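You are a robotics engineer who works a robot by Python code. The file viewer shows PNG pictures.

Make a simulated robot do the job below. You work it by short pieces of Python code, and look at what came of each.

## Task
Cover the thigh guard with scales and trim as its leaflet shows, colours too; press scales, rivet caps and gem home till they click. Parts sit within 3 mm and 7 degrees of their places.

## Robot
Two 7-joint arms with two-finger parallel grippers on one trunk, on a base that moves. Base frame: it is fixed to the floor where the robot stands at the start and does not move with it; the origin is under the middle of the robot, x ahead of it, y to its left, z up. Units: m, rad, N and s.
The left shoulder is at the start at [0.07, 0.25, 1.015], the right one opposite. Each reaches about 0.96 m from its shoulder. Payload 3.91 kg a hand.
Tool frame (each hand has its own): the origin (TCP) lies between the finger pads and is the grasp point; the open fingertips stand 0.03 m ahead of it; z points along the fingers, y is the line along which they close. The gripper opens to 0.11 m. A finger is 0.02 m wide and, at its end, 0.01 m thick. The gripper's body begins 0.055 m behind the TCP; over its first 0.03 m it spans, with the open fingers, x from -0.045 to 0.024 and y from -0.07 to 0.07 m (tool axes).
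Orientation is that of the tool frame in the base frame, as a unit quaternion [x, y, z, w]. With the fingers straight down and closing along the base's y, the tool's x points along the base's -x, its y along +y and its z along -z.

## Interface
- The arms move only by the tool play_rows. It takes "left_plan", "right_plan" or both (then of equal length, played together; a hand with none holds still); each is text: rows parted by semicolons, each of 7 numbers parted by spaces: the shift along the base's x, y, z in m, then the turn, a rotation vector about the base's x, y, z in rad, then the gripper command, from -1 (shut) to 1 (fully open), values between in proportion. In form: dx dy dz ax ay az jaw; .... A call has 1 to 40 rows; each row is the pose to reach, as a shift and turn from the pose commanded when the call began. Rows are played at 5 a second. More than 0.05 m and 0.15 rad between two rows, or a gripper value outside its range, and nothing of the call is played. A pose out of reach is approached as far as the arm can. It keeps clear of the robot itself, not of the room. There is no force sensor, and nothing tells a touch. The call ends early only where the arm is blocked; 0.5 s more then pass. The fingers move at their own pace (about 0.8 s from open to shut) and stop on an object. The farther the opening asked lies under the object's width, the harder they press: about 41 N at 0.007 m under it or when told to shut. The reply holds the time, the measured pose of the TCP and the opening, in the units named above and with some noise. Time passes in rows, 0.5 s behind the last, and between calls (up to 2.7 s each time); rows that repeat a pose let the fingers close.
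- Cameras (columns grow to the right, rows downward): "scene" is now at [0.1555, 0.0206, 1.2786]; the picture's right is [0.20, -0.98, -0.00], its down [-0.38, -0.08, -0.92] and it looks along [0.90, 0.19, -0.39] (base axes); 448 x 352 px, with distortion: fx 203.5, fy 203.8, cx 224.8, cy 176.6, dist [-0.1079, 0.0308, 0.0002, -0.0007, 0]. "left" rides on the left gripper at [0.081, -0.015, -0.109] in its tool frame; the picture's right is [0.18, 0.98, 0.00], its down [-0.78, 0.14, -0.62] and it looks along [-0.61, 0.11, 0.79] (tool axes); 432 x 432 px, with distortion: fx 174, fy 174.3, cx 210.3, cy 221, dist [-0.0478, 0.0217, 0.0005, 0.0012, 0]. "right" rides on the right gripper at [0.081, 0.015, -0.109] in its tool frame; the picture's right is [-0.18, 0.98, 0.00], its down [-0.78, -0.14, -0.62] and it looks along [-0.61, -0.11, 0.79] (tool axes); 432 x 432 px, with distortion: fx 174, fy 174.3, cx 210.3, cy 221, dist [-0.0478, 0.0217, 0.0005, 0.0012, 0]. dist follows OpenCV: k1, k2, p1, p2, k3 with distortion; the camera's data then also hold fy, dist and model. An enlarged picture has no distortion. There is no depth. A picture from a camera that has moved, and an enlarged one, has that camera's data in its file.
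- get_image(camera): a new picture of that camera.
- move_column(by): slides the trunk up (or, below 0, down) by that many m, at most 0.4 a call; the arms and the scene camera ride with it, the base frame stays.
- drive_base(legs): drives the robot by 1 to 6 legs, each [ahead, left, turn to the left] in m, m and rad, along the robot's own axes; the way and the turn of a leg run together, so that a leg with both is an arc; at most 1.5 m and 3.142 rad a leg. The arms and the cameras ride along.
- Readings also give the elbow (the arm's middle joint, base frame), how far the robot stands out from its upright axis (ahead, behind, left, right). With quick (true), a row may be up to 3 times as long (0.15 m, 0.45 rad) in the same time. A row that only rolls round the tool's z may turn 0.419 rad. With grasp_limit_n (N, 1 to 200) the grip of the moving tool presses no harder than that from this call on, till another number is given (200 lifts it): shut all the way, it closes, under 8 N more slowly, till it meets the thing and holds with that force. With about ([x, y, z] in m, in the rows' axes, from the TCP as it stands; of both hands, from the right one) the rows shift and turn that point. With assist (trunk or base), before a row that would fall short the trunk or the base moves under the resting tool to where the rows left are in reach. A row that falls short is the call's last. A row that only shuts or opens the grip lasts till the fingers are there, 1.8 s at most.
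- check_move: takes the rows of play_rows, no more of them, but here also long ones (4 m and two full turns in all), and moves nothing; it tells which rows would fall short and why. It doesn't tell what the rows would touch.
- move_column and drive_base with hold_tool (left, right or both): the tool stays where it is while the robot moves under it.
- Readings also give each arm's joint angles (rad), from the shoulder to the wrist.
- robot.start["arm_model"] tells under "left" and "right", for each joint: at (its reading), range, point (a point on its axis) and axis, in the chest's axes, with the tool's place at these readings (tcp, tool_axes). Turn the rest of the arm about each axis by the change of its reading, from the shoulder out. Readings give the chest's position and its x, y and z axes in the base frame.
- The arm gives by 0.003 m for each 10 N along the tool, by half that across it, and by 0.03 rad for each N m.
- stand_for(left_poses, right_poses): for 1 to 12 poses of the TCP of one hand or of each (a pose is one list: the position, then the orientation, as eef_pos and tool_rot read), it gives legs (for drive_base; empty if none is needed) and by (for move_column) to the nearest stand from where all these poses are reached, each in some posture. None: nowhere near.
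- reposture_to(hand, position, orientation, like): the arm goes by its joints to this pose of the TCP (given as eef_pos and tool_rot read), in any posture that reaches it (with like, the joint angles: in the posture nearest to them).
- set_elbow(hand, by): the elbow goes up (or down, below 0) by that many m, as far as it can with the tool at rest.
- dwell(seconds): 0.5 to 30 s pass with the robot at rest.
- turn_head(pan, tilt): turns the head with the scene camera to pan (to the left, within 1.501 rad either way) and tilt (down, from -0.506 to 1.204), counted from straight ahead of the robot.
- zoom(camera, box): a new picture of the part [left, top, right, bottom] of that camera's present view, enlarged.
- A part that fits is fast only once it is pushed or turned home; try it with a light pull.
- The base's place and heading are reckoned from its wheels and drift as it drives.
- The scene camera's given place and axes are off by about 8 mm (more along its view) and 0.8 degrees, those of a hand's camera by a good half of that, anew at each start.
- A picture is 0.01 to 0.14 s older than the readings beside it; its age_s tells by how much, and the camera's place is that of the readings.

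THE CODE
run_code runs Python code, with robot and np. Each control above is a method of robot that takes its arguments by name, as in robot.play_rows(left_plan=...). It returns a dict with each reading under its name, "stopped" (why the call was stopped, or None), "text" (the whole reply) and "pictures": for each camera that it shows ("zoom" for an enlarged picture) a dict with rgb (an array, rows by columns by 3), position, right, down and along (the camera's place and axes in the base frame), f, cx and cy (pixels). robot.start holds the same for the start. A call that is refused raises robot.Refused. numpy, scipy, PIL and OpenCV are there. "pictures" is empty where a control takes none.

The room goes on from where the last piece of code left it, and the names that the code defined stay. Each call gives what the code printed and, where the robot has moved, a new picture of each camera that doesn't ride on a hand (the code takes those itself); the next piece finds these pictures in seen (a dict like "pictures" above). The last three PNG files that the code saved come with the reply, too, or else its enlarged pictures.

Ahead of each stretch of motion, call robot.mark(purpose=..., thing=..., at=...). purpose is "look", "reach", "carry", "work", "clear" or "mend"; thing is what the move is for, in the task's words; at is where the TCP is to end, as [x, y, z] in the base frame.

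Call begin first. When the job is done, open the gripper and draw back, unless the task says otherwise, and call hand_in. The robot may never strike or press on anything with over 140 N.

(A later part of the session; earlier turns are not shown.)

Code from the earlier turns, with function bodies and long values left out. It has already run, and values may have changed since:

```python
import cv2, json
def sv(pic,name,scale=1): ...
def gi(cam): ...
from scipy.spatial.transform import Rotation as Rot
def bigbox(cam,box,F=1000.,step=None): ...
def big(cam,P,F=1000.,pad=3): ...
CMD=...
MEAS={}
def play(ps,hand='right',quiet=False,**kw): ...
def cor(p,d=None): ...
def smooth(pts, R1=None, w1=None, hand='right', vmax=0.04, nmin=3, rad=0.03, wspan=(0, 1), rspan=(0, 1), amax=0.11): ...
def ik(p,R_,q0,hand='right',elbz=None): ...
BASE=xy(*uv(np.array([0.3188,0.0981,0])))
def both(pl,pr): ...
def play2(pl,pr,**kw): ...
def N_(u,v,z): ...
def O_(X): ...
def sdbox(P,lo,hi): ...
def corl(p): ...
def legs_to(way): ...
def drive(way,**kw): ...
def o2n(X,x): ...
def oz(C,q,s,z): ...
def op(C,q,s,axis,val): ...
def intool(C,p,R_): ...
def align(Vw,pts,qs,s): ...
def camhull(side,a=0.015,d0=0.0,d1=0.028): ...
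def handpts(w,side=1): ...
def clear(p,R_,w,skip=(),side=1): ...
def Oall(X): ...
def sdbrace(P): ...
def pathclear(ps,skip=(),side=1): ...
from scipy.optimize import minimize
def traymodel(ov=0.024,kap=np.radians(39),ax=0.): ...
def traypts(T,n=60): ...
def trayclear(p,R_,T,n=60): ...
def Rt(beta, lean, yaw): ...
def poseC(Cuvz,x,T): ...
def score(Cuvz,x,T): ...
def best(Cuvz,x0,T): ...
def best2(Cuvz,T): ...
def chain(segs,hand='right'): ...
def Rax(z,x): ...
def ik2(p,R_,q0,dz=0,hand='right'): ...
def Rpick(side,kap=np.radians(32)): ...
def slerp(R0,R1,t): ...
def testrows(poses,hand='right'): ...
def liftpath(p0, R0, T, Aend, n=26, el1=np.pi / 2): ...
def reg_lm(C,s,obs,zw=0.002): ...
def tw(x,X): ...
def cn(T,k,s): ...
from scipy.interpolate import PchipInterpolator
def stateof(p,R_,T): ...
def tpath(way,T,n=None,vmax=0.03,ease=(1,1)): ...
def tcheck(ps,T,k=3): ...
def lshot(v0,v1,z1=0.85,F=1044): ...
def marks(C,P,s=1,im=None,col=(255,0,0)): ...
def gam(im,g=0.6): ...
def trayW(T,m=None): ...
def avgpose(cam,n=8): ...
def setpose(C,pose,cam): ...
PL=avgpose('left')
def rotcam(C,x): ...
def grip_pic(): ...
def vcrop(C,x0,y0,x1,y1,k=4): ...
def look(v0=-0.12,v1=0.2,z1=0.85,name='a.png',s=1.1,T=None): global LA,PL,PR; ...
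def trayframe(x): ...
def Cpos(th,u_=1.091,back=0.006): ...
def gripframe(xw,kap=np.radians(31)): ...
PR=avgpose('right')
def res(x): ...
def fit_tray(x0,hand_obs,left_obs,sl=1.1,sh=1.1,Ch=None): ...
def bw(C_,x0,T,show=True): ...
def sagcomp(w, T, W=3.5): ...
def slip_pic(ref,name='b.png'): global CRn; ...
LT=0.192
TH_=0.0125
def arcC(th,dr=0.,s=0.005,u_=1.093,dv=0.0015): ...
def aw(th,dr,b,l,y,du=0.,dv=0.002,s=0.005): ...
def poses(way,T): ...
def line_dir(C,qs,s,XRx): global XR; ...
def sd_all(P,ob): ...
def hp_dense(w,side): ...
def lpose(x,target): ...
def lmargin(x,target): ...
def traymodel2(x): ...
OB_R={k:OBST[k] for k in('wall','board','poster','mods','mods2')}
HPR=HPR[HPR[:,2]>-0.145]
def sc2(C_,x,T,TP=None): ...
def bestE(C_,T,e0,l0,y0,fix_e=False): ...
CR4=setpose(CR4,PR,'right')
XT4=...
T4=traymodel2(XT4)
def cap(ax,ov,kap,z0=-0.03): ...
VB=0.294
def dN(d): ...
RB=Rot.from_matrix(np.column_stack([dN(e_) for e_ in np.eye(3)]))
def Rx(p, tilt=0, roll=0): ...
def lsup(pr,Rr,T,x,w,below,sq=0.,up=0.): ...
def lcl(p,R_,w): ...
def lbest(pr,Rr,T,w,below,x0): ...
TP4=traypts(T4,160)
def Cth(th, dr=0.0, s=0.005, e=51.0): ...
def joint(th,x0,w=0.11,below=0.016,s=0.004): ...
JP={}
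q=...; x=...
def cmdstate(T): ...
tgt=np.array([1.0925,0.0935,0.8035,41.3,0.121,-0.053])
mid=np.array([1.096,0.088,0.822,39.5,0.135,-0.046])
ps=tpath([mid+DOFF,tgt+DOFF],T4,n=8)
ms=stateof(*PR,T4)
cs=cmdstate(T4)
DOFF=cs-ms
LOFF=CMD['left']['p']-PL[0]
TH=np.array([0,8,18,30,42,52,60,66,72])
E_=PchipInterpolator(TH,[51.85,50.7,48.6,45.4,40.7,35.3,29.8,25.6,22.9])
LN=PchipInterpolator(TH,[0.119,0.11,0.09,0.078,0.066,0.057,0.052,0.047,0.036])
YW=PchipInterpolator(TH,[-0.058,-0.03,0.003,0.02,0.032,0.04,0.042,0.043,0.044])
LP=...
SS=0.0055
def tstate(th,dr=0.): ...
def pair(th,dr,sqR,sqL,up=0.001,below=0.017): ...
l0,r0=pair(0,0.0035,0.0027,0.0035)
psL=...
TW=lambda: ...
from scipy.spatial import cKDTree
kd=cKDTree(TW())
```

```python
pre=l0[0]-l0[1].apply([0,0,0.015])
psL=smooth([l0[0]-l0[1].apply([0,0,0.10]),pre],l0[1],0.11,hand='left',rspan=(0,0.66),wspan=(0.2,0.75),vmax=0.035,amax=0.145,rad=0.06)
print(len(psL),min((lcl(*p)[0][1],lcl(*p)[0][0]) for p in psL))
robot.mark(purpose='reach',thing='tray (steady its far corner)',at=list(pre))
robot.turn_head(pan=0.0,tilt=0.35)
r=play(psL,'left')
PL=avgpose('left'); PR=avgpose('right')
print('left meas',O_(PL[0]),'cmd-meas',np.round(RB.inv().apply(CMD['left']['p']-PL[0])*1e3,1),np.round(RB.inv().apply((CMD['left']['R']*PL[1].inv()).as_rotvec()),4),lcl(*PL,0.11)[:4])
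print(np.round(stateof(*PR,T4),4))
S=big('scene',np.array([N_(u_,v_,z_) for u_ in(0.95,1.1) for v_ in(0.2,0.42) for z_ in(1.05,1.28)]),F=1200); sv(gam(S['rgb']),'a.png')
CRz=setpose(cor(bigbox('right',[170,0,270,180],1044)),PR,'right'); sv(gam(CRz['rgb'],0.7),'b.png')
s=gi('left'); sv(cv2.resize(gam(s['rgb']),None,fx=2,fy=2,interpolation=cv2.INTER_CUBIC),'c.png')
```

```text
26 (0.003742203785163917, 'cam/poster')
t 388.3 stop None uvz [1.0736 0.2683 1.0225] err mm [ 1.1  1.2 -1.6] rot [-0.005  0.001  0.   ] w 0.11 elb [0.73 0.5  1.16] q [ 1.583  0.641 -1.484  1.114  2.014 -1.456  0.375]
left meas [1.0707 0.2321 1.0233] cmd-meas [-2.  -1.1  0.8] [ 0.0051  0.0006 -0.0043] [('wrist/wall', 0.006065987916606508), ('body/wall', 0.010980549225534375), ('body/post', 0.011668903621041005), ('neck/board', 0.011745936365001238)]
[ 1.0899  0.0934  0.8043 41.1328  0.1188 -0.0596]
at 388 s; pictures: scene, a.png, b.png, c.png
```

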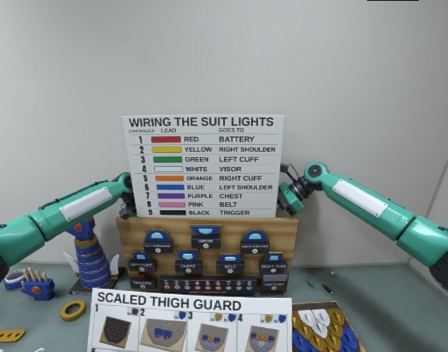

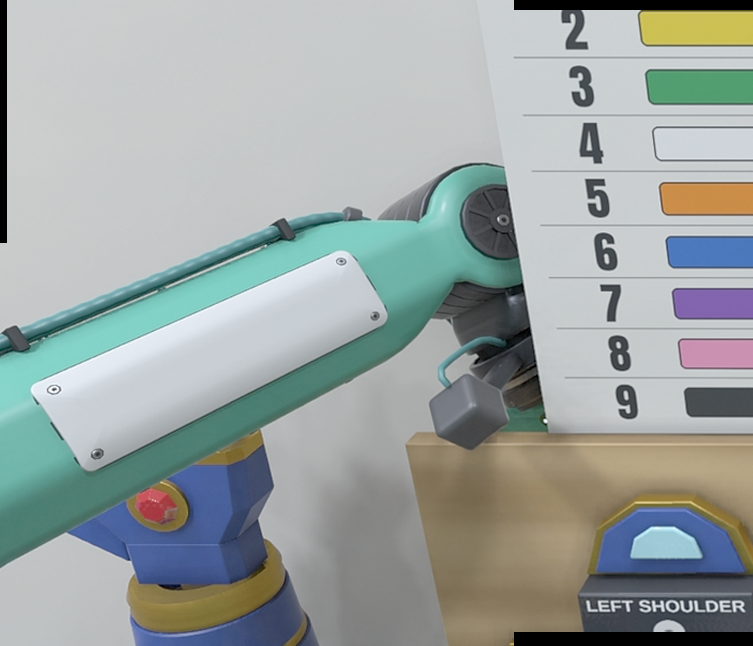

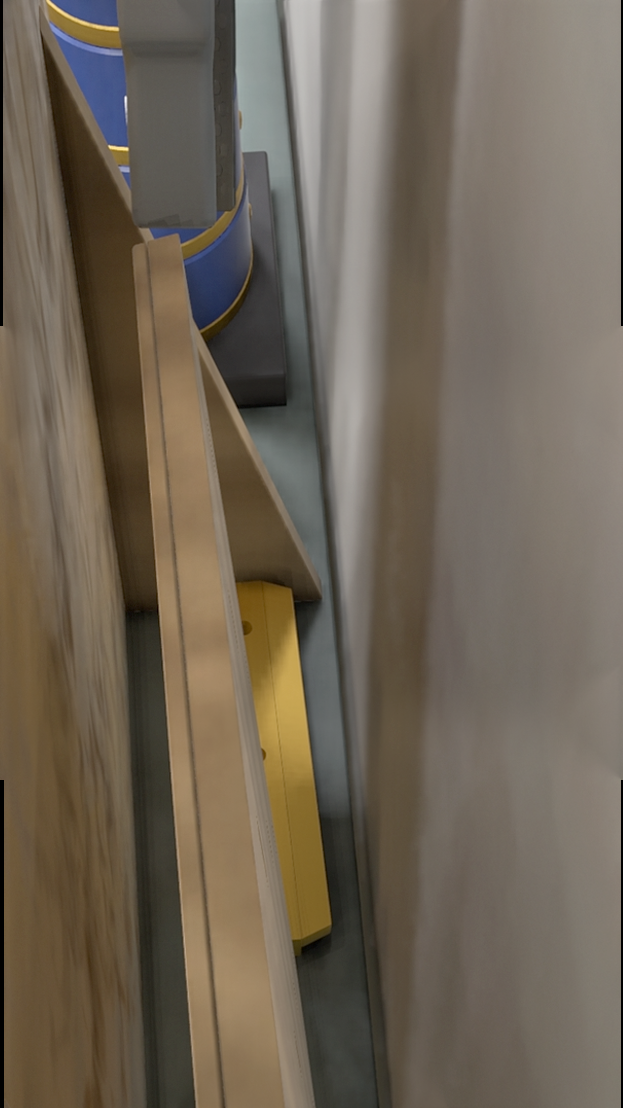

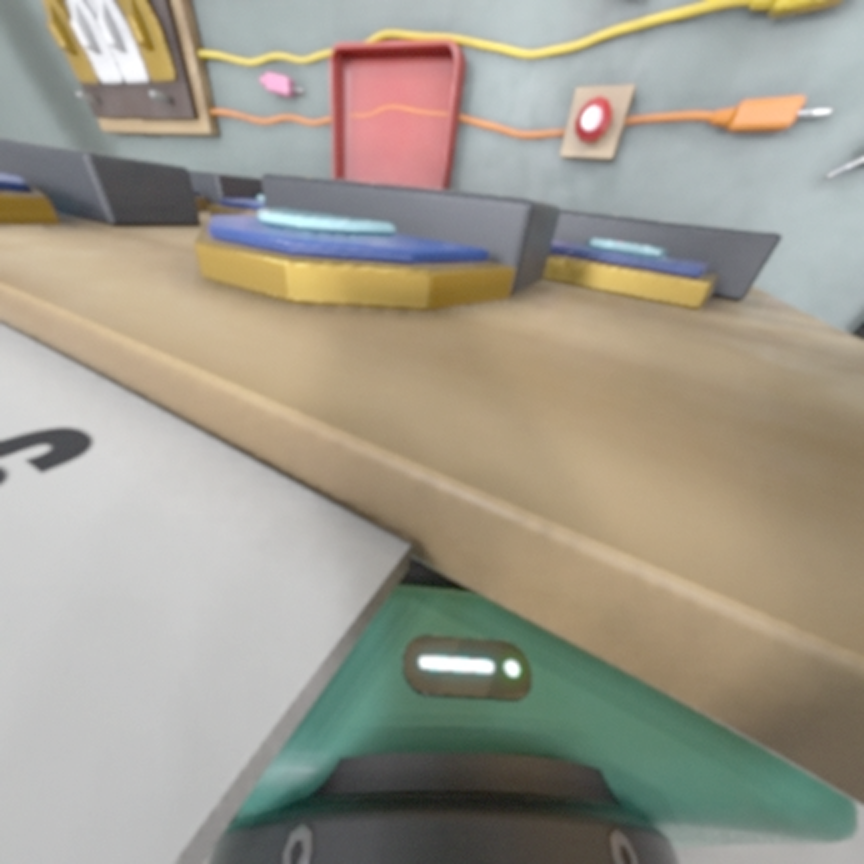

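```python
def ltip(w=0.11): return np.array([PL[0]+PL[1].apply([x,-(w/2+y),0.03]) for x in(-.01,.01) for y in(0,0.0095)])
def trimW(th,u0=1.0809,yaw=0.034):
    # top face outline and holes of the trim raised by th about its far end
    t=np.radians(th); loc=np.array([[-.011,0],[.011,0],[.0255,.006],[.0255,.186],[.011,.192],[-.011,.192],[0,.025],[0,.096],[0,.167]]); out=[]
    for a,s in loc:
        hv=-s*np.cos(t); out.append(N_(u0+a-hv*yaw,VB+hv+a*yaw,0.798+TH_*np.cos(t)+s*np.sin(t)))
    return np.array(out)
def rview(th=0,name='b.png',box=(170,0,270,180),ex=None):
    global CRz,PR,PL
    PL=avgpose('left'); PR=avgpose('right'); CRz=setpose(cor(bigbox('right',list(box),1044)),PR,'right')
    P=np.vstack([ltip(),trimW(th),[PR[0]+PR[1].apply(cn(T4,k,s)) for k in'DC' for s in(-1,1)],[N_(1.1235,VB,0.798),N_(1.0275,VB,0.798)]]+([ex] if ex is not None else []))
    sv(marks(CRz,P,1,gam(CRz['rgb'],0.7)),name); print('R',np.round(stateof(*PR,T4),4),'L',O_(PL[0]),[(k,round(v*1e3,1)) for k,v in lcl(*PL,0.11)[:3]])
rview(); print(Oall(ltip()), O_(PR[0]+PR[1].apply(T4['D'])))
```

```text
R [ 1.0899  0.0934  0.8043 41.1328  0.1188 -0.0596] L [1.0707 0.2321 1.0233] [('wrist/wall', 6.1), ('body/wall', 11.0), ('body/post', 11.7)]
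[[1.0756 0.1688 1.0245]
 [1.0749 0.1606 1.0292]
 [1.0556 0.1704 1.0244]
 [1.055  0.1622 1.0291]] [1.0587 0.1508 1.0315]
at 388 s; pictures: b.png
```

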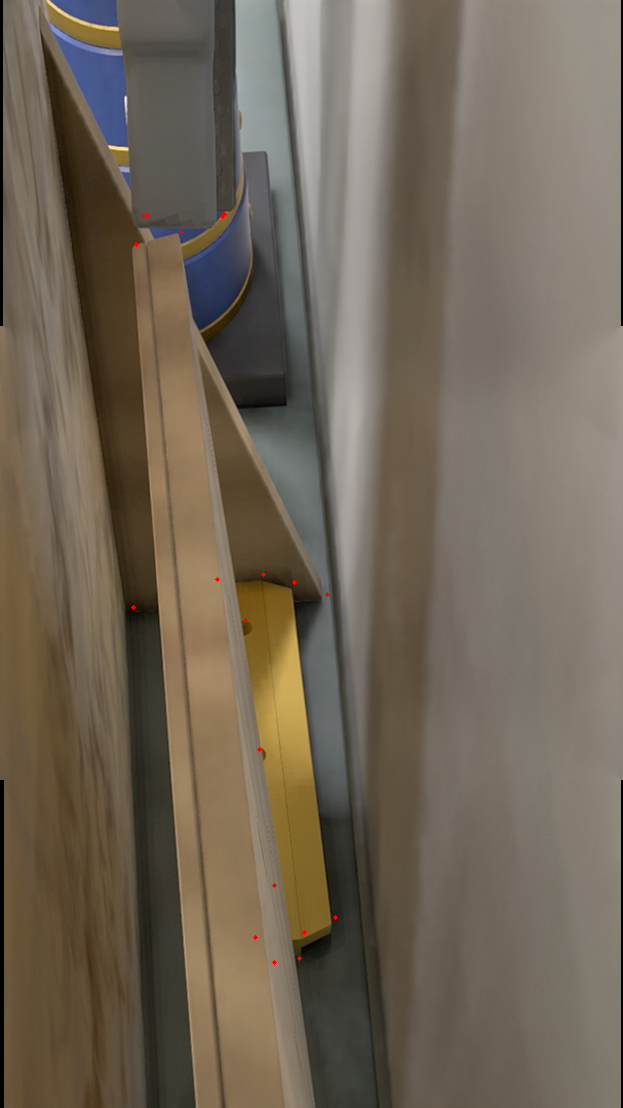

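```python
LOFF=dN([-0.002,-0.0011,0.0008])
def pairc(*a,**k):
    l,r_=pair(*a,**k); return (l[0]+LOFF,l[1],l[2]),r_
l0,r0=pairc(0,0.003,0.0027,0.0035)
pl=smooth([l0[0]],l0[1],0.11,hand='left',nmin=4); 
pr=[(CMD['right']['p'],CMD['right']['R'],0.0)]*2+smooth([r0[0]],r0[1],0.0,hand='right',nmin=5)
pl,pr=both(pl,pr)
def errs():
    a=RB.inv().apply(CMD['left']['p']-PL[0]-LOFF)*1e3; c=cmdstate(T4)-DOFF; p0,R0=poseC(c[:3],c[3:],T4)
    print('left push mm',np.round(a,1),np.round(RB.inv().apply((CMD['left']['R']*PL[1].inv()).as_rotvec()),4),'right push mm',np.round(RB.inv().apply(p0-PR[0])*1e3,1),np.round(RB.inv().apply((R0*PR[1].inv()).as_rotvec()),4))
robot.mark(purpose='work',thing='trim (lever it up with the tray)',at=list(r0[0]))
r=play2(pl,pr)
rview(); errs(); print(Oall(ltip())[[1,3]].mean(0), O_(PR[0]+PR[1].apply(T4['D'])))
```

```text
t 390.1 stop None uvz [1.0711 0.2609 1.0082] err mm [ 0.8  2.7 -3.6] rot [-0.003  0.001  0.002] w 0.1092 elb [0.73 0.5  1.15] q [ 1.562  0.639 -1.485  1.133  2.    -1.431  0.386]
t 390.1 stop None uvz [ 1.0871 -0.0936  1.1   ] err mm [ 1.8 -2.6  0.4] rot [-0.008  0.005  0.001] w 0.0118 elb [ 0.78 -0.44  1.15] q [ 1.538  0.6   -1.302  1.206  2.14  -1.269  2.023]
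[0.798, 0.29, 0.546, 0.541]
R [ 1.0931  0.1029  0.8031 41.3399  0.1164 -0.0541] L [1.0688 0.2245 1.0096] [('neck/board', 6.0), ('cam/poster', 7.1), ('wrist/wall', 8.1)]
left push mm [-0.8 -1.2  1.4] [ 0.0012  0.0007 -0.0065] right push mm [-1.9  1.8 -1. ] [ 0.0036 -0.0024  0.0043]
[1.0633 0.1538 1.0152] [1.0628 0.1614 1.0303]
at 390 s; pictures: scene, b.png
```

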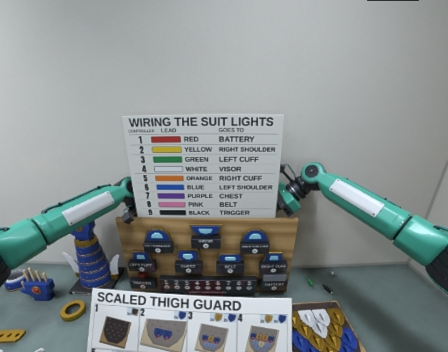

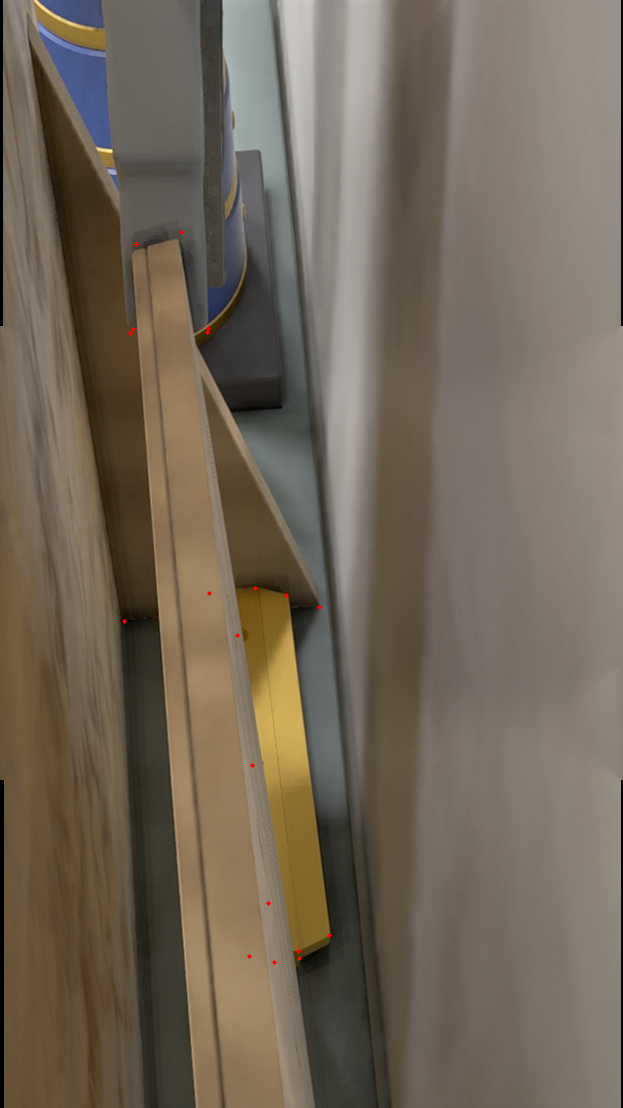

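```python
XT5=XT4.copy(); XT5[2]-=np.radians(0.41); T5=traymodel2(XT5); TC=T5; KAP=26.22
E_=PchipInterpolator(TH,[52.25,50.9,48.7,45.4,40.7,35.3,29.8,25.6,22.9]); SS=0.0045
def tstate(th,dr=0.):
    C_=Cth(th,dr,SS,float(E_(th))); C_[0]-=0.001; return np.r_[C_,E_(th)-37.34+KAP,LN(th),YW(th)]
def pair(th,dr,sqR,sqL,up=0.001,below=0.015):
    st=tstate(th); pr,Rr=poseC(st[:3],st[3:],TC); pl=lsup(pr,Rr,TC,LP(th),0.11,below,sqL,up)
    t=np.radians(th); rad=dN([0,np.cos(t),-np.sin(t)]); el=Rr.apply(TC['D']-TC['A']); el/=np.linalg.norm(el)
    c=st+DOFF; pc,Rc=poseC(c[:3],c[3:],TC)
    return (pl[0]+rad*dr*0.7,pl[1],0.11),(pc+rad*dr+el*sqR,Rc,0.0)
l1,r1=pairc(0,0.003,0.003,0.0078,0.0015)
print('left step',np.round(RB.inv().apply(l1[0]-CMD['left']['p'])*1e3,1),'right step',np.round(RB.inv().apply(r1[0]-CMD['right']['p'])*1e3,1),(r1[1]*CMD['right']['R'].inv()).as_rotvec())
def ease(n): t=np.arange(1,n+1)/n; return 3*t*t-2*t**3
P=[pairc(th,0.003,0.003,0.0078,0.0015) for th in 18*ease(12)]
pl=smooth([l1[0]],l1[1],0.11,hand='left',nmin=3)+[p[0] for p in P]; pr=smooth([r1[0]],r1[1],0.0,nmin=3)+[p[1] for p in P]
print(len(pl),len(pr),min((lcl(p[0]-LOFF+dN([0,0.003,0]),p[1],0.11)[0][::-1]) for p in pl))
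```

```text
left step [ 0.2 -2.3  2.2] right step [0.2 2.1 0.6] [0.0002 0.0001 0.    ]
15 15 (0.00569546829333234, 'neck/board')
at 390 s; pictures: none, as the robot has not moved
```

```python
PA=dict(dr=0.003,sqR=0.003,sqL=0.0086,up=0.0015,below=0.0162)
l1,r1=pairc(0,**PA); print('left step',np.round(RB.inv().apply(l1[0]-CMD['left']['p'])*1e3,1))
P=[pairc(th,**PA) for th in 18*ease(12)]
pl=smooth([l1[0]],l1[1],0.11,hand='left',nmin=3)+[p[0] for p in P]; pr=smooth([r1[0]],r1[1],0.0,nmin=3)+[p[1] for p in P]
robot.mark(purpose='work',thing='trim (lever it up with the tray)',at=list(pr[-1][0]))
r=play2(pl,pr)
rview(18); errs(); print(np.round(stateof(*PR,TC),4),np.round(tstate(18),4)); print(Oall(ltip())[[1,3]].mean(0), O_(PR[0]+PR[1].apply(TC['D'])))
```

```text
left step [ 0.4 -3.4  1.2]
t 393.5 stop None uvz [1.077  0.257  1.0662] err mm [ 1.7  5.6 -2. ] rot [ 0.007 -0.002  0.003] w 0.1085 elb [0.72 0.5  1.18] q [ 1.607  0.648 -1.435  1.127  2.049 -1.433  0.449]
t 393.5 stop None uvz [ 1.0834 -0.1017  1.1454] err mm [ 2.2 -5.3  0.9] rot [-0.002  0.001 -0.   ] w 0.0118 elb [ 0.77 -0.44  1.16] q [ 1.564  0.627 -1.255  1.225  2.173 -1.269  2.108]
[0.794, 0.29, 0.55, 0.551]
R [ 1.0954  0.1122  0.8657 37.364   0.0929  0.0094] L [1.0741 0.2196 1.0676] [('cam/poster', 7.8), ('neck/poster', 9.5), ('wrist/wall', 12.6)]
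left push mm [-1.4 -3.2 -0.2] [-0.007   0.0024 -0.0032] right push mm [-1.9  5.4 -2.8] [-0.0037  0.0029  0.006 ]
[ 1.0955  0.1101  0.8639 37.364   0.0929  0.0094] [ 1.0912  0.1089  0.8616 37.58    0.09    0.003 ]
[1.0726 0.1494 1.0789] [1.0739 0.156  1.0949]
at 393 s; pictures: scene, b.png
```

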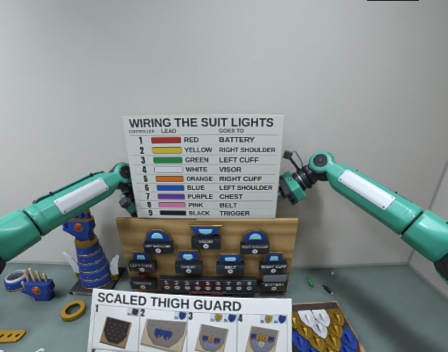

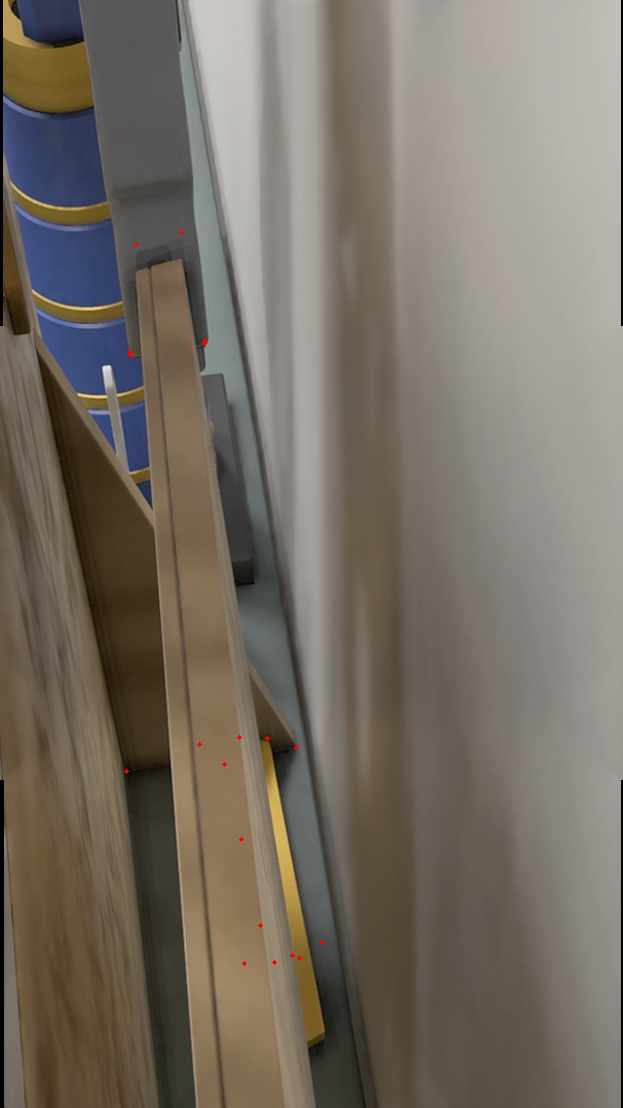

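```python
CR5=setpose(cor(grip_pic()),PR,'right')
def crop2(c): return np.hstack([vcrop(c,320,690,410,770,4),vcrop(c,270,40,360,120,4)])
sv(np.vstack([gam(crop2(CR4),0.75),gam(crop2(CR5),0.75)]),'a.png')
print(oz(CRz,(325,1033),1,0.8105),oz(CRz,(270,741),1,0.8105))
```

```text
[1.1132 0.1067 0.8105] [1.1083 0.2883 0.8105]
at 393 s; pictures: a.png
```

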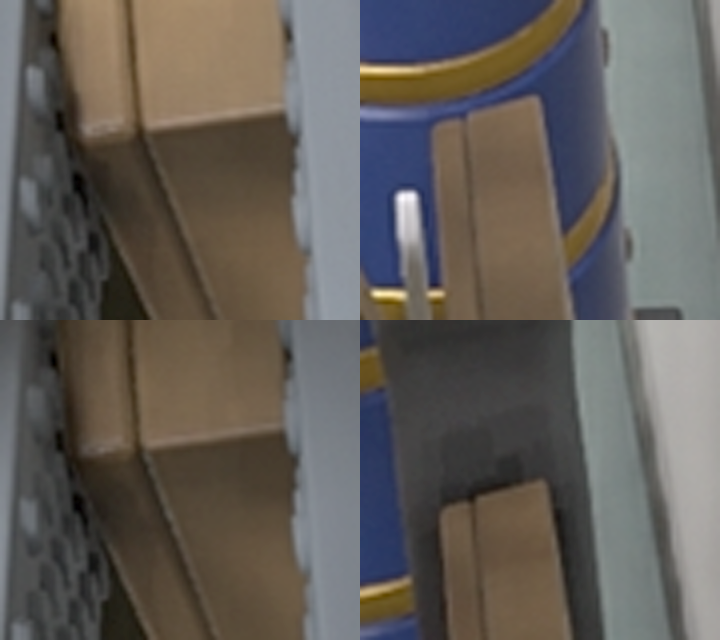

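```python
XT6=XT4.copy(); XT6[2]-=np.radians(0.92); T6=traymodel2(XT6); TC=T6; T4=T6; KAP=25.71
TIP=np.array([0,-(0.055+0.0095),0.03])
def rebase():
    global BASE
    BASE=dict(m=PR,r=(CMD['right']['p'].copy(),CMD['right']['R']),tip=CMD['left']['p']+CMD['left']['R'].apply(TIP))
def rigid(st,lx,dsq=0.,up=0.):
    p,R_=poseC(st[:3],st[3:],TC); Q=R_*BASE['m'][1].inv(); X=lambda a:p+Q.apply(a-BASE['m'][0])
    el=R_.apply(TC['D']-TC['A']); el/=np.linalg.norm(el); es=R_.apply(TC['C']-TC['D']); es/=np.linalg.norm(es); Rl_=Rx(*lx)
    return (X(BASE['tip'])-el*dsq*0.55-es*up-Rl_.apply(TIP),Rl_,0.11),(X(BASE['r'][0])+el*dsq*0.45,Q*BASE['r'][1],0.0)
def tstate(th,dr=0.):
    C_=Cth(th,0,SS,float(E_(th))); C_[0]-=0.001; t=np.radians(th); return np.r_[C_+dr*np.array([0,np.cos(t),-np.sin(t)]),E_(th)-37.34+KAP,LN(th),YW(th)]
rebase(); s_now=stateof(*PR,TC); print(np.round(s_now,4))
E_=PchipInterpolator(TH,[51.7,50.4,48.4,45.2,40.7,35.3,29.8,25.6,22.9]); SS=0.005
d0=s_now-tstate(18,-0.004); P=[]
for f in ease(9):
    th=18*(1-f); P.append(rigid(tstate(th,-0.004)+d0*max(0,1-2*f),LP(th),dsq=-0.0015*f))
for th,dr in((0,-0.004),(0,0.002)):
    st=tstate(th,dr); l_,r_=rigid(st,LP(th),-0.0015); print(np.round(st,4),[(k,round(v*1e3,1)) for k,v in sorted(sc2(st[:3],st[3:],TC,traypts(TC,160)).items(),key=lambda kv:kv[1])[:3]],[(k,round(v*1e3,1)) for k,v in lcl(l_[0]-(CMD['left']['p']-PL[0]),l_[1],0.11)[:3]])
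```

```text
[ 1.0957  0.1075  0.8616 37.364   0.0929  0.0094]
[ 1.0915  0.0961  0.8032 40.07    0.119  -0.058 ] [('T/brace', np.float64(4.5)), ('H/board', np.float64(4.7)), ('H/wall', np.float64(5.2))] [('cam/poster', 0.5), ('neck/board', 3.3), ('neck/poster', 5.8)]
[ 1.0915  0.1021  0.8032 40.07    0.119  -0.058 ] [('H/board', np.float64(4.7)), ('H/wall', np.float64(5.2)), ('T/brace', np.float64(5.3))] [('neck/board', 3.3), ('neck/poster', 5.8), ('cam/poster', 6.5)]
at 393 s; pictures: none, as the robot has not moved
```

```python
E_=PchipInterpolator(TH,[52.4,50.9,48.6,45.3,40.7,35.3,29.8,25.6,22.9])
d0=s_now-tstate(18,-0.0015); P=[]
for f in ease(9):
    th=18*(1-f); P.append(rigid(tstate(th,-0.0015)+d0*max(0,1-2*f),LP(th),dsq=-0.0015*f))
TP4=traypts(TC,160)
for th,dr in((0,-0.0015),(0,0.003)):
    st=tstate(th,dr); l_,r_=rigid(st,LP(th),-0.0015); print(np.round(st,4),[(k,round(v*1e3,1)) for k,v in sorted(sc2(st[:3],st[3:],TC,TP4).items(),key=lambda kv:kv[1])[:3]],[(k,round(v*1e3,1)) for k,v in lcl(l_[0]-(CMD['left']['p']-PL[0]),l_[1],0.11)[:3]])
robot.mark(purpose='mend',thing='trim (set the tray corner at its end again)',at=list(P[-1][1][0]))
r=play2([p[0] for p in P],[p[1] for p in P])
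rview(0); errs(); print(Oall(ltip())[[1,3]].mean(0), O_(PR[0]+PR[1].apply(TC['D'])))
```

```text
[ 1.0915  0.0986  0.8033 40.77    0.119  -0.058 ] [('H/wall', np.float64(5.9)), ('T/brace', np.float64(6.0)), ('H/board', np.float64(8.2))] [('neck/board', 3.2), ('cam/poster', 5.6), ('neck/poster', 5.7)]
[ 1.0915  0.1031  0.8033 40.77    0.119  -0.058 ] [('H/poster', np.float64(3.9)), ('H/wall', np.float64(5.9)), ('T/brace', np.float64(6.6))] [('neck/board', 3.2), ('neck/poster', 5.8), ('body/post', 6.7)]
t 395.7 stop None uvz [1.0684 0.2587 1.0092] err mm [ 1.7  4.5 -3.3] rot [ 0.01  -0.006 -0.001] w 0.1086 elb [0.73 0.5  1.16] q [ 1.553  0.644 -1.484  1.154  1.986 -1.422  0.394]
t 395.7 stop None uvz [ 1.0852 -0.0943  1.0997] err mm [ 2.1 -3.5  0.6] rot [-0.003  0.006 -0.003] w 0.0118 elb [ 0.77 -0.44  1.15] q [ 1.518  0.604 -1.283  1.21   2.135 -1.274  2.016]
[0.795, 0.29, 0.548, 0.542]
R [ 1.0889  0.0975  0.8015 40.9292  0.113  -0.0605] L [1.0646 0.2227 1.0091] [('neck/board', 1.6), ('neck/poster', 4.2), ('cam/poster', 5.1)]
left push mm [-0.4 -3.2  2.6] [-0.0063  0.0043 -0.0029] right push mm [-1.9  4.8 -2.2] [-0.0009 -0.0028  0.0038]
[1.0588 0.152  1.0142] [1.0588 0.1579 1.0282]
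at 396 s; pictures: scene, b.png
```

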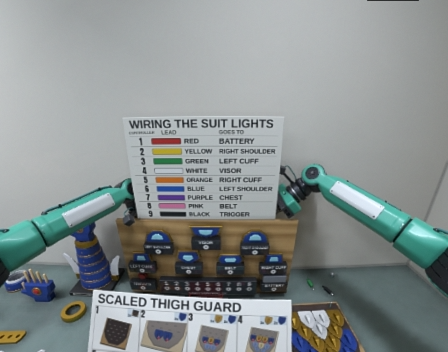

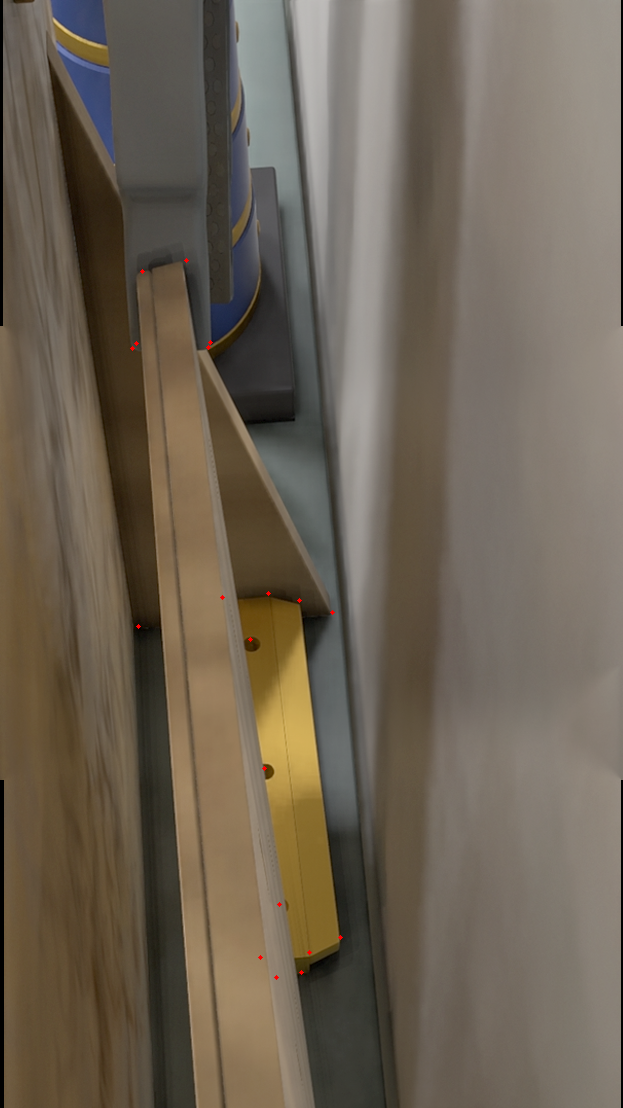

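```python
CR6=setpose(cor(grip_pic()),PR,'right'); Z0=CRz; PR0,PL0=PR,PL
def shift2(dl,dr,n=4):
    pl=smooth([CMD['left']['p']+dN(dl)],hand='left',nmin=n); pr=smooth([CMD['right']['p']+dN(dr)],nmin=n); return play2(*both(pl,pr))
robot.mark(purpose='work',thing='trim (lever it up with the tray)',at=list(CMD['right']['p']+dN([0.001,0.005,0])))
r=shift2([0.002,0.005,0.0022],[0.001,0.005,0.0005])
rview(0); errs(); print('moved R',np.round(RB.inv().apply(PR[0]-PR0[0])*1e3,1),'L',np.round(RB.inv().apply(PL[0]-PL0[0])*1e3,1))
CR7=setpose(cor(grip_pic()),PR,'right'); sv(np.hstack([np.vstack([gam(crop2(CR6),0.75),gam(crop2(CR7),0.75)]),np.vstack([gam(vcrop(c,270,910,360,990,4),0.7) for c in(Z0,CRz)])]),'a.png')
```

```text
t 397.0 stop None uvz [1.069  0.2614 1.0104] err mm [ 0.5  2.  -4.3] rot [ 0.009 -0.002 -0.004] w 0.1087 elb [0.73 0.5  1.16] q [ 1.555  0.644 -1.482  1.143  1.984 -1.431  0.387]
t 397.0 stop None uvz [ 1.0867 -0.0922  1.102 ] err mm [ 2.8 -6.4  2.4] rot [-0.004  0.005 -0.   ] w 0.0118 elb [ 0.78 -0.43  1.15] q [ 1.522  0.595 -1.283  1.206  2.129 -1.274  2.023]
[0.796, 0.29, 0.548, 0.54]
R [ 1.0895  0.1     0.8028 41.0662  0.1136 -0.0593] L [1.066  0.227  1.0103] [('neck/board', 3.2), ('neck/poster', 5.7), ('body/post', 6.8)]
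left push mm [ 0.2 -2.5  3.6] [-0.0096  0.0037 -0.0018] right push mm [-1.   6.6 -3.4] [ 0.0014 -0.0021  0.0053]
moved R [0.1 3.2 1.7] L [1.4 4.3 1.2]
at 397 s; pictures: scene, b.png, a.png
```

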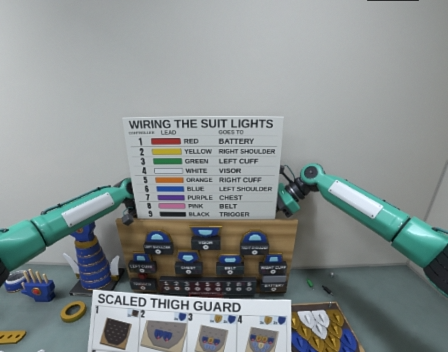

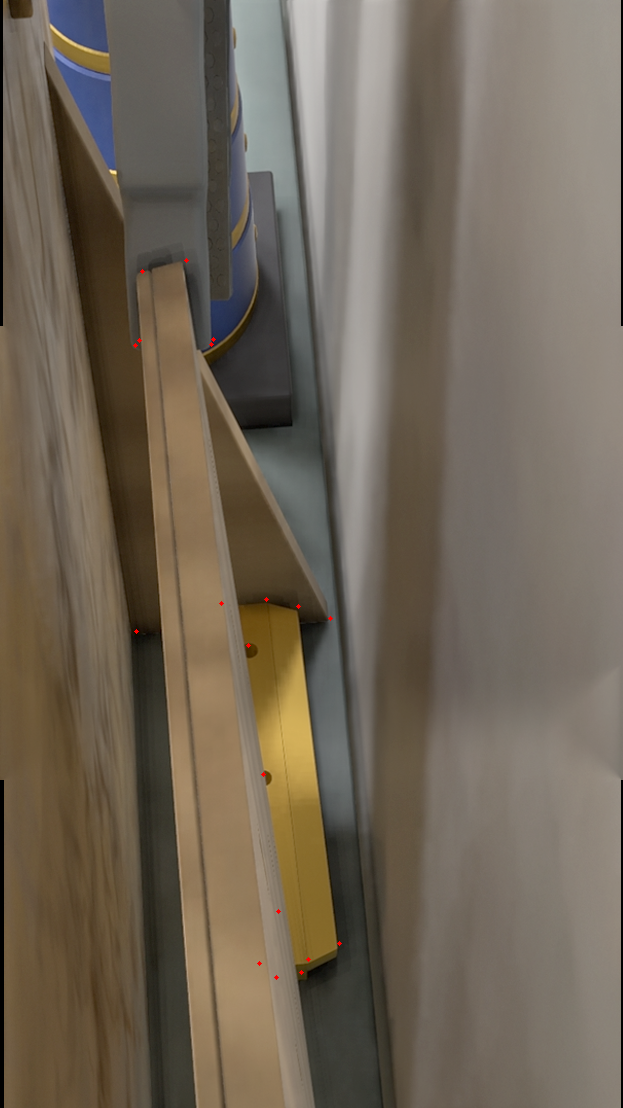

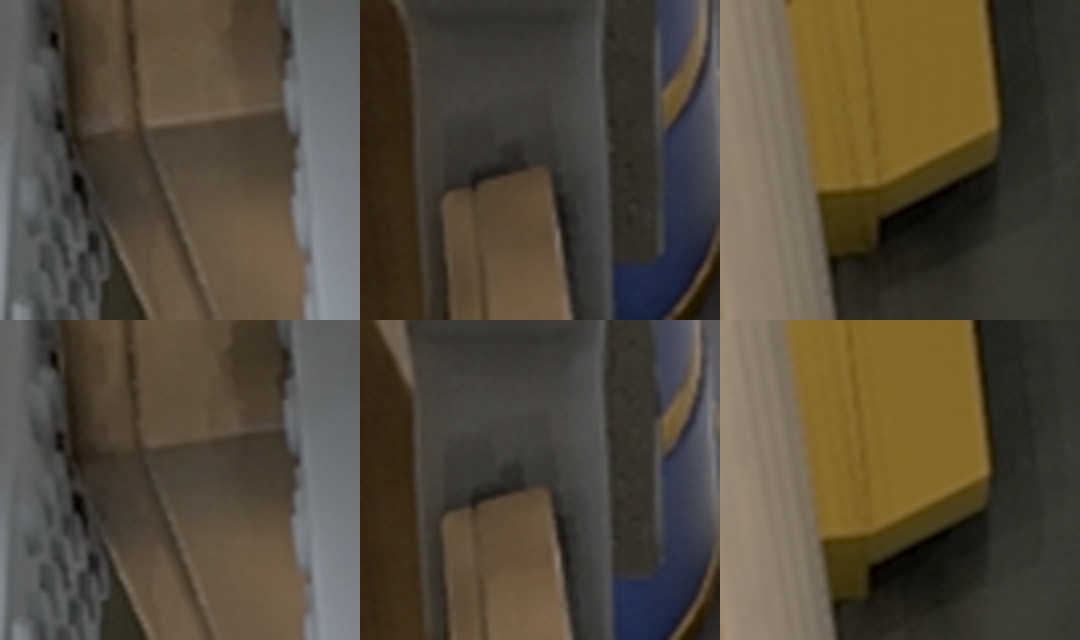

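```python
rebase(); s_now=stateof(*PR,TC); d0=s_now-tstate(0); print(np.round(d0,4))
P=[]
for f in ease(12):
    th=16*f; P.append(rigid(tstate(th,0.0005*f)+d0*np.array([1-f*0.5,1,1,1,1,1]),LP(th)))
robot.mark(purpose='work',thing='trim (lever it up with the tray)',at=list(P[-1][1][0]))
r=play2([p[0] for p in P],[p[1] for p in P])
rview(16); errs(); print(np.round(tstate(16),4))
CR7=setpose(cor(grip_pic()),PR,'right'); sv(np.vstack([gam(crop2(CR6),0.75),gam(crop2(CR7),0.75)]),'a.png')
```

```text
[-0.002  -0.0001 -0.0005  0.2962 -0.0054 -0.0013]
t 400.0 stop None uvz [1.0743 0.2612 1.0614] err mm [ 0.4  5.4 -3.1] rot [ 0.002 -0.     0.005] w 0.1087 elb [0.72 0.5  1.17] q [ 1.581  0.66  -1.41   1.141  2.032 -1.436  0.445]
t 400.0 stop None uvz [ 1.084  -0.0968  1.1411] err mm [ 2.7 -3.5  1.5] rot [0.006 0.001 0.001] w 0.0118 elb [ 0.77 -0.44  1.16] q [ 1.541  0.616 -1.237  1.22   2.162 -1.271  2.094]
[0.792, 0.29, 0.555, 0.548]
R [ 1.0919  0.1138  0.8573 37.159   0.0919 -0.0052] L [1.0699 0.2247 1.0617] [('neck/poster', 6.9), ('body/post', 9.5), ('cam/poster', 14.0)]
left push mm [ 1.6 -4.   1.9] [ 0.0008 -0.0007 -0.0066] right push mm [-1.8  3.7 -2.5] [-0.0091  0.0015  0.0019]
[ 1.0913  0.1074  0.8557 37.4631  0.0933 -0.0019]
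at 400 s; pictures: scene, b.png, a.png
```

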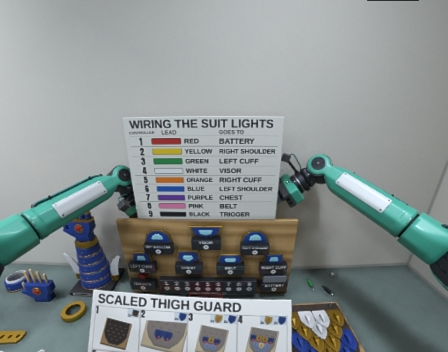

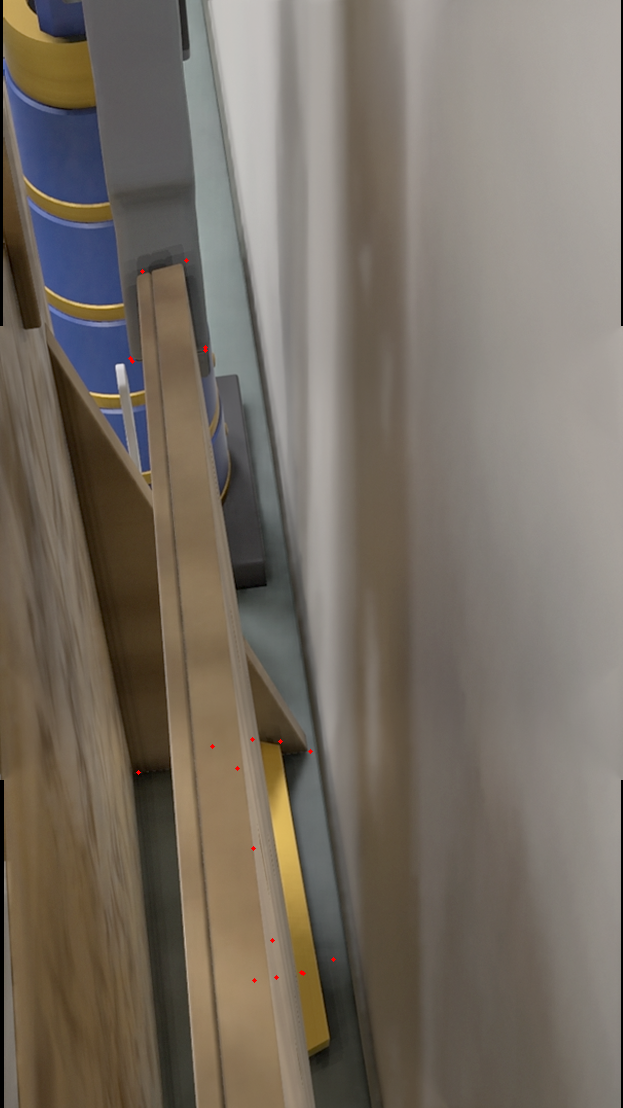

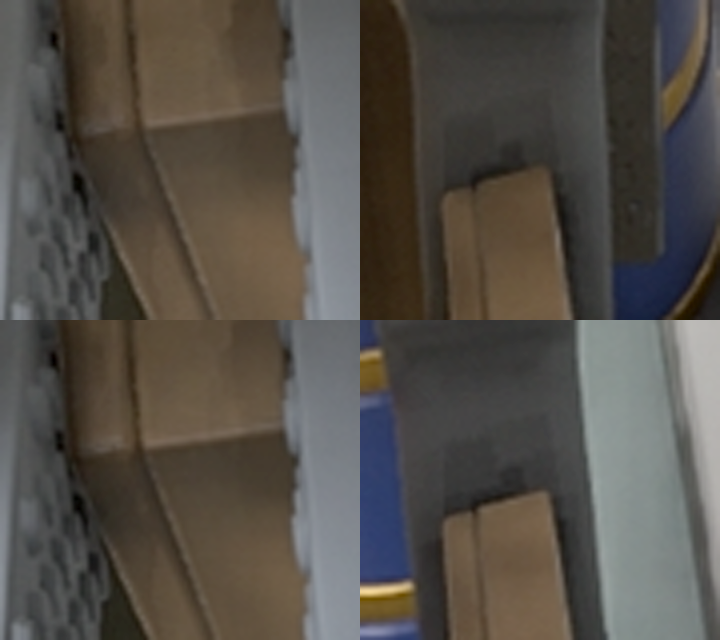

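```python
print(oz(CRz,(329,1040),1,0.8105), oz(CRz,(280,744),1,0.8105))
PP=np.array([0,0,0.0095])
def Tk(kap,T=T6,k0=25.71):
    Rr_=Rot.from_rotvec([0,np.radians(kap-k0),0]); o={k:PP+Rr_.apply(T[k]-PP) for k in 'ABCD'}; o['n']=Rr_.apply(T['n']); return o
VTX=np.array([-0.009,-0.0632,0.029])
def lsupv(pr,Rr,T,x,below,du=0.):
    R_=Rx(*x); es=Rr.apply(T['C']-T['D']); es/=np.linalg.norm(es)
    return pr+Rr.apply(T['D']+T['n']*du)+es*below-R_.apply(VTX),R_,0.11
def parts2(C_,e,lean,yaw,kap,lx,below,du=0.):
    T=Tk(kap); st=[e-37.34+kap,lean,yaw]; a=sc2(C_,st,T,traypts(T,120)); a['T/brace']+=0.002; a['H/wall']+=0.002
    ps=lsupv(*poseC(C_,st,T),T,lx,below,du); return st,ps,sorted(list(a.items())+[('L/'+k,v) for k,v in lcl(*ps)],key=lambda kv:kv[1])
def joint2(C_,e,x0,below=0.012,cap_=0.012,kap=None,free_e=False):
    un=lambda x:(e if not free_e else x[6]*50,x[0],x[1],x[2]*50 if kap is None else kap,[x[3]*50,x[4],x[5]])
    def f_(x):
        v=np.minimum([b for a,b in parts2(C_,*un(x),below)[2]],cap_); return np.log(np.exp(-v/0.0008).sum())*0.0008+0.002*(x[0]**2+x[1]**2+x[4]**2)-0.001*x[2]+(0.003*(x[6]-e/50)**2 if free_e else 0)
    x0=np.r_[x0[:6],e/50]; 
    for _ in range(2):
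        s_=minimize(f_,x0,method='Nelder-Mead',options=dict(xatol=0.003,fatol=1e-5,maxfev=600,initial_simplex=x0+np.vstack([np.zeros(7),np.diag([.03,.03,.08,.06,.05,.08,.02])]))); x0=s_.x
    a=un(x0); st,ps,cl=parts2(C_,*a,below)
    print(np.round(C_,4),'e',round(a[0],1),np.round(a[1:4],3),'L',np.round(a[4],3),O_(ps[0]),[(k,round(v*1e3,1)) for k,v in cl[:6]]); return x0
x=np.array([0.2,-0.11,0.05,1.15,0.0,0.5])
for e in(46,45,44,43):
    C_=Cth(0,0,0.004,e); C_[0]=1.0895; x=joint2(C_,e,x)
```

```text
[1.1104 0.1066 0.8105] [1.1066 0.2884 0.8105]
[1.0895 0.1007 0.8021] e 46 [ 0.165 -0.085 -6.963] L [67.542 -0.049  0.506] [1.074  0.197  1.0239] [('L/cam/poster', -0.4), ('T/brace', np.float64(0.7)), ('H/wall', np.float64(0.8)), ('H/board', np.float64(0.8)), ('L/wrist/wall', 1.1), ('L/body/board', 1.5)]
[1.0895 0.1009 0.8021] e 45 [ 0.168 -0.09   3.301] L [67.795 -0.054  0.501] [1.0732 0.1931 1.0245] [('L/cam/poster', -0.6), ('T/brace', np.float64(0.6)), ('H/wall', np.float64(0.8)), ('L/wrist/wall', 0.8), ('H/board', np.float64(1.0)), ('L/body/board', 1.2)]
[1.0895 0.101  0.8021] e 44 [ 0.171 -0.095 11.571] L [65.635 -0.057  0.501] [1.0727 0.1891 1.0222] [('L/cam/poster', -0.6), ('T/brace', np.float64(0.4)), ('L/wrist/wall', 0.6), ('H/wall', np.float64(0.6)), ('H/board', np.float64(0.9)), ('L/body/board', 1.0)]
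[1.0895 0.1012 0.802 ] e 43 [ 0.171 -0.098 18.784] L [69.28  -0.062  0.485] [1.0721 0.1854 1.0266] [('L/cam/poster', -0.9), ('T/brace', np.float64(-0.2)), ('H/wall', np.float64(0.0)), ('L/wrist/wall', 0.2), ('H/board', np.float64(0.6)), ('L/body/board', 1.2)]
at 400 s; pictures: none, as the robot has not moved
```

```python
print(HPR.shape)
RF=Rot.from_rotvec([0,0,np.pi])
def Tup(kp,dP=0.0,T=T6,k0=25.71):
    # flipped hand; kp: angle from the tool axis to the short (top) edge; expressed in the unflipped working frame
    Tq=Tk(90-kp,T,k0); sh=(Tq['C']-Tq['A'])/0.39*dP; F=lambda a:RF.apply(a+sh)
    return dict(A=F(Tq['A']),D=F(Tq['B']),B=F(Tq['D']),C=F(Tq['C']),n=-RF.apply(Tq['n']))
HPF=RF.apply(HPR)
def sc3(C_,x,T,HP):
    p,R_=poseC(C_,x,T); P=Oall(p+R_.apply(traypts(T,100))); H=Oall(p+R_.apply(HP))
    out={'T/'+k:sdbox(P,*OB_R[k]).min() for k in('wall','board','poster')}; out['T/wall']+=0.003; out['T/brace']=sdbrace(P).min()+0.002
    ob=dict(OB_R); ob['board']=([0.98,-0.222,0.79],[1.0277,0.338,1.104]); ob['poster']=([0.98,-0.153,1.1],[1.027,0.267,1.405]); ob['post']=([1.02,-0.122,1.045],[1.034,-0.1,1.405])
    ob['board']=([1.0155,-0.222,0.79],[1.0277,0.338,1.104])
    for k in('wall','board','poster','post'): out['H/'+k]=sdbox(H,*ob[k]).min()
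    out['H/wall']+=0.002; out['H/brace']=sdbrace(H).min(); return out
def parts3(C_,e,lean,yaw,kp,lx,below,dP=0.):
    T=Tup(kp,dP); st=[e-52.66+kp,lean,yaw]; a=sc3(C_,st,T,HPF)
    ps=lsupv(*poseC(C_,st,T),T,lx,below); return st,ps,sorted(list(a.items())+[('L/'+k,v) for k,v in lcl(*ps)],key=lambda kv:kv[1])
def joint3(C_,e,x0,below=0.02,cap_=0.012,kap=None,free_e=False,dP=0.):
    un=lambda x:(e if not free_e else x[6]*50,x[0],x[1],x[2]*50 if kap is None else kap,[x[3]*50,x[4],x[5]])
    def f_(x):
        v=np.minimum([b for a,b in parts3(C_,*un(x),below,dP)[2]],cap_); return np.log(np.exp(-v/0.0008).sum())*0.0008+0.002*(x[0]**2+x[1]**2+x[4]**2+x[5]**2)+(0.003*(x[6]-e/50)**2 if free_e else 0)
    x0=np.r_[x0[:6],e/50]; 
    for _ in range(2):
        s_=minimize(f_,x0,method='Nelder-Mead',options=dict(xatol=0.003,fatol=1e-5,maxfev=500,initial_simplex=x0+np.vstack([np.zeros(7),np.diag([.03,.03,.08,.06,.05,.08,.02])]))); x0=s_.x
    a=un(x0); st,ps,cl=parts3(C_,*a,below,dP)
    print(np.round(C_,4),'e',round(a[0],1),np.round(a[1:4],3),'L',np.round(a[4],3),O_(ps[0]),[(k,round(v*1e3,1)) for k,v in cl[:6]]); return x0
x=np.array([0.1,-0.05,0.4,0.6,0.0,0.2])
for e,dP in((55,0),(56,0),(57,0),(56,0.006),(58,0.006)):
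    C_=np.array([1.0905,0.1022-0.008*np.tan(np.radians(e-52.66)),0.8025]); x=joint3(C_,e,x,dP=dP)
```

```text
(5951, 3)
[1.0905 0.1019 0.8025] e 55 [ 0.089 -0.021 27.775] L [31.27  -0.052  0.159] [1.0679 0.171  1.0516] [('L/cam/poster', 4.2), ('H/poster', np.float64(4.4)), ('H/board', np.float64(4.6)), ('L/wrist/wall', 5.3), ('L/cam/board', 5.6), ('L/body/post', 5.8)]
[1.0905 0.1017 0.8025] e 56 [ 0.1   -0.042 23.966] L [34.825 -0.085  0.108] [1.062  0.1778 1.0549] [('H/poster', np.float64(3.4)), ('H/board', np.float64(3.7)), ('H/wall', np.float64(4.6)), ('L/wrist/wall', 5.2), ('L/neck/poster', 5.2), ('L/body/post', 5.3)]
[1.0905 0.1016 0.8025] e 57 [ 0.116 -0.064 20.278] L [35.02  -0.13   0.059] [1.0551 0.182  1.0546] [('H/poster', np.float64(2.3)), ('H/board', np.float64(2.7)), ('H/wall', np.float64(3.5)), ('L/body/post', 3.8), ('L/wrist/wall', 4.2), ('L/neck/poster', 4.8)]
[1.0905 0.1017 0.8025] e 56 [ 0.068  0.006 20.091] L [32.605 -0.013  0.157] [1.073  0.1776 1.0532] [('H/poster', np.float64(6.6)), ('H/board', np.float64(6.9)), ('L/cam/poster', 7.6), ('H/wall', np.float64(7.7)), ('L/wrist/wall', 7.7), ('L/body/post', 7.9)]
[1.0905 0.1015 0.8025] e 58 [ 0.099 -0.041 12.298] L [41.863 -0.103  0.046] [1.0585 0.1916 1.0622] [('H/poster', np.float64(3.9)), ('H/board', np.float64(4.4)), ('H/wall', np.float64(4.7)), ('L/neck/poster', 5.7), ('L/wrist/wall', 5.8), ('L/body/post', 5.9)]
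at 400 s; pictures: none, as the robot has not moved
```

```python
x=np.array([0.14,-0.09,1.1,1.3,-0.03,0.25]); J2={}
for e in(48,46.5,45,43.5):
    C_=Cth(0,0,0.004,e); C_[0]=1.0905; x=joint2(C_,e,x); J2[e]=x.copy()
```

```text
[1.0905 0.1004 0.8021] e 48 [ 0.108 -0.067 52.906] L [67.398 -0.     0.346] [1.0765 0.2091 1.0242] [('L/cam/poster', -0.0), ('T/brace', np.float64(2.6)), ('H/wall', np.float64(2.8)), ('H/poster', np.float64(3.2)), ('L/body/post', 4.2), ('L/body/wall', 4.7)]
[1.0905 0.1006 0.8021] e 46.5 [ 0.11  -0.073 61.374] L [64.896 -0.006  0.34 ] [1.0757 0.2034 1.022 ] [('L/cam/poster', -0.1), ('H/wall', np.float64(1.7)), ('T/brace', np.float64(1.7)), ('H/poster', np.float64(2.3)), ('L/body/post', 4.4), ('L/body/wall', 4.9)]
[1.0905 0.1009 0.8021] e 45 [ 0.127 -0.087 69.014] L [62.012 -0.011  0.382] [1.0749 0.1965 1.0191] [('L/cam/poster', -0.1), ('T/brace', np.float64(2.1)), ('L/body/post', 2.6), ('H/wall', np.float64(2.6)), ('H/poster', np.float64(2.9)), ('L/cam/board', 3.9)]
[1.0905 0.1011 0.802 ] e 43.5 [ 0.135 -0.095 76.748] L [58.727 -0.013  0.402] [1.0746 0.1898 1.0157] [('L/cam/poster', -0.1), ('T/brace', np.float64(1.6)), ('L/body/post', 1.8), ('H/wall', np.float64(2.4)), ('H/poster', np.float64(2.7)), ('L/cam/board', 3.2)]
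at 400 s; pictures: none, as the robot has not moved
```

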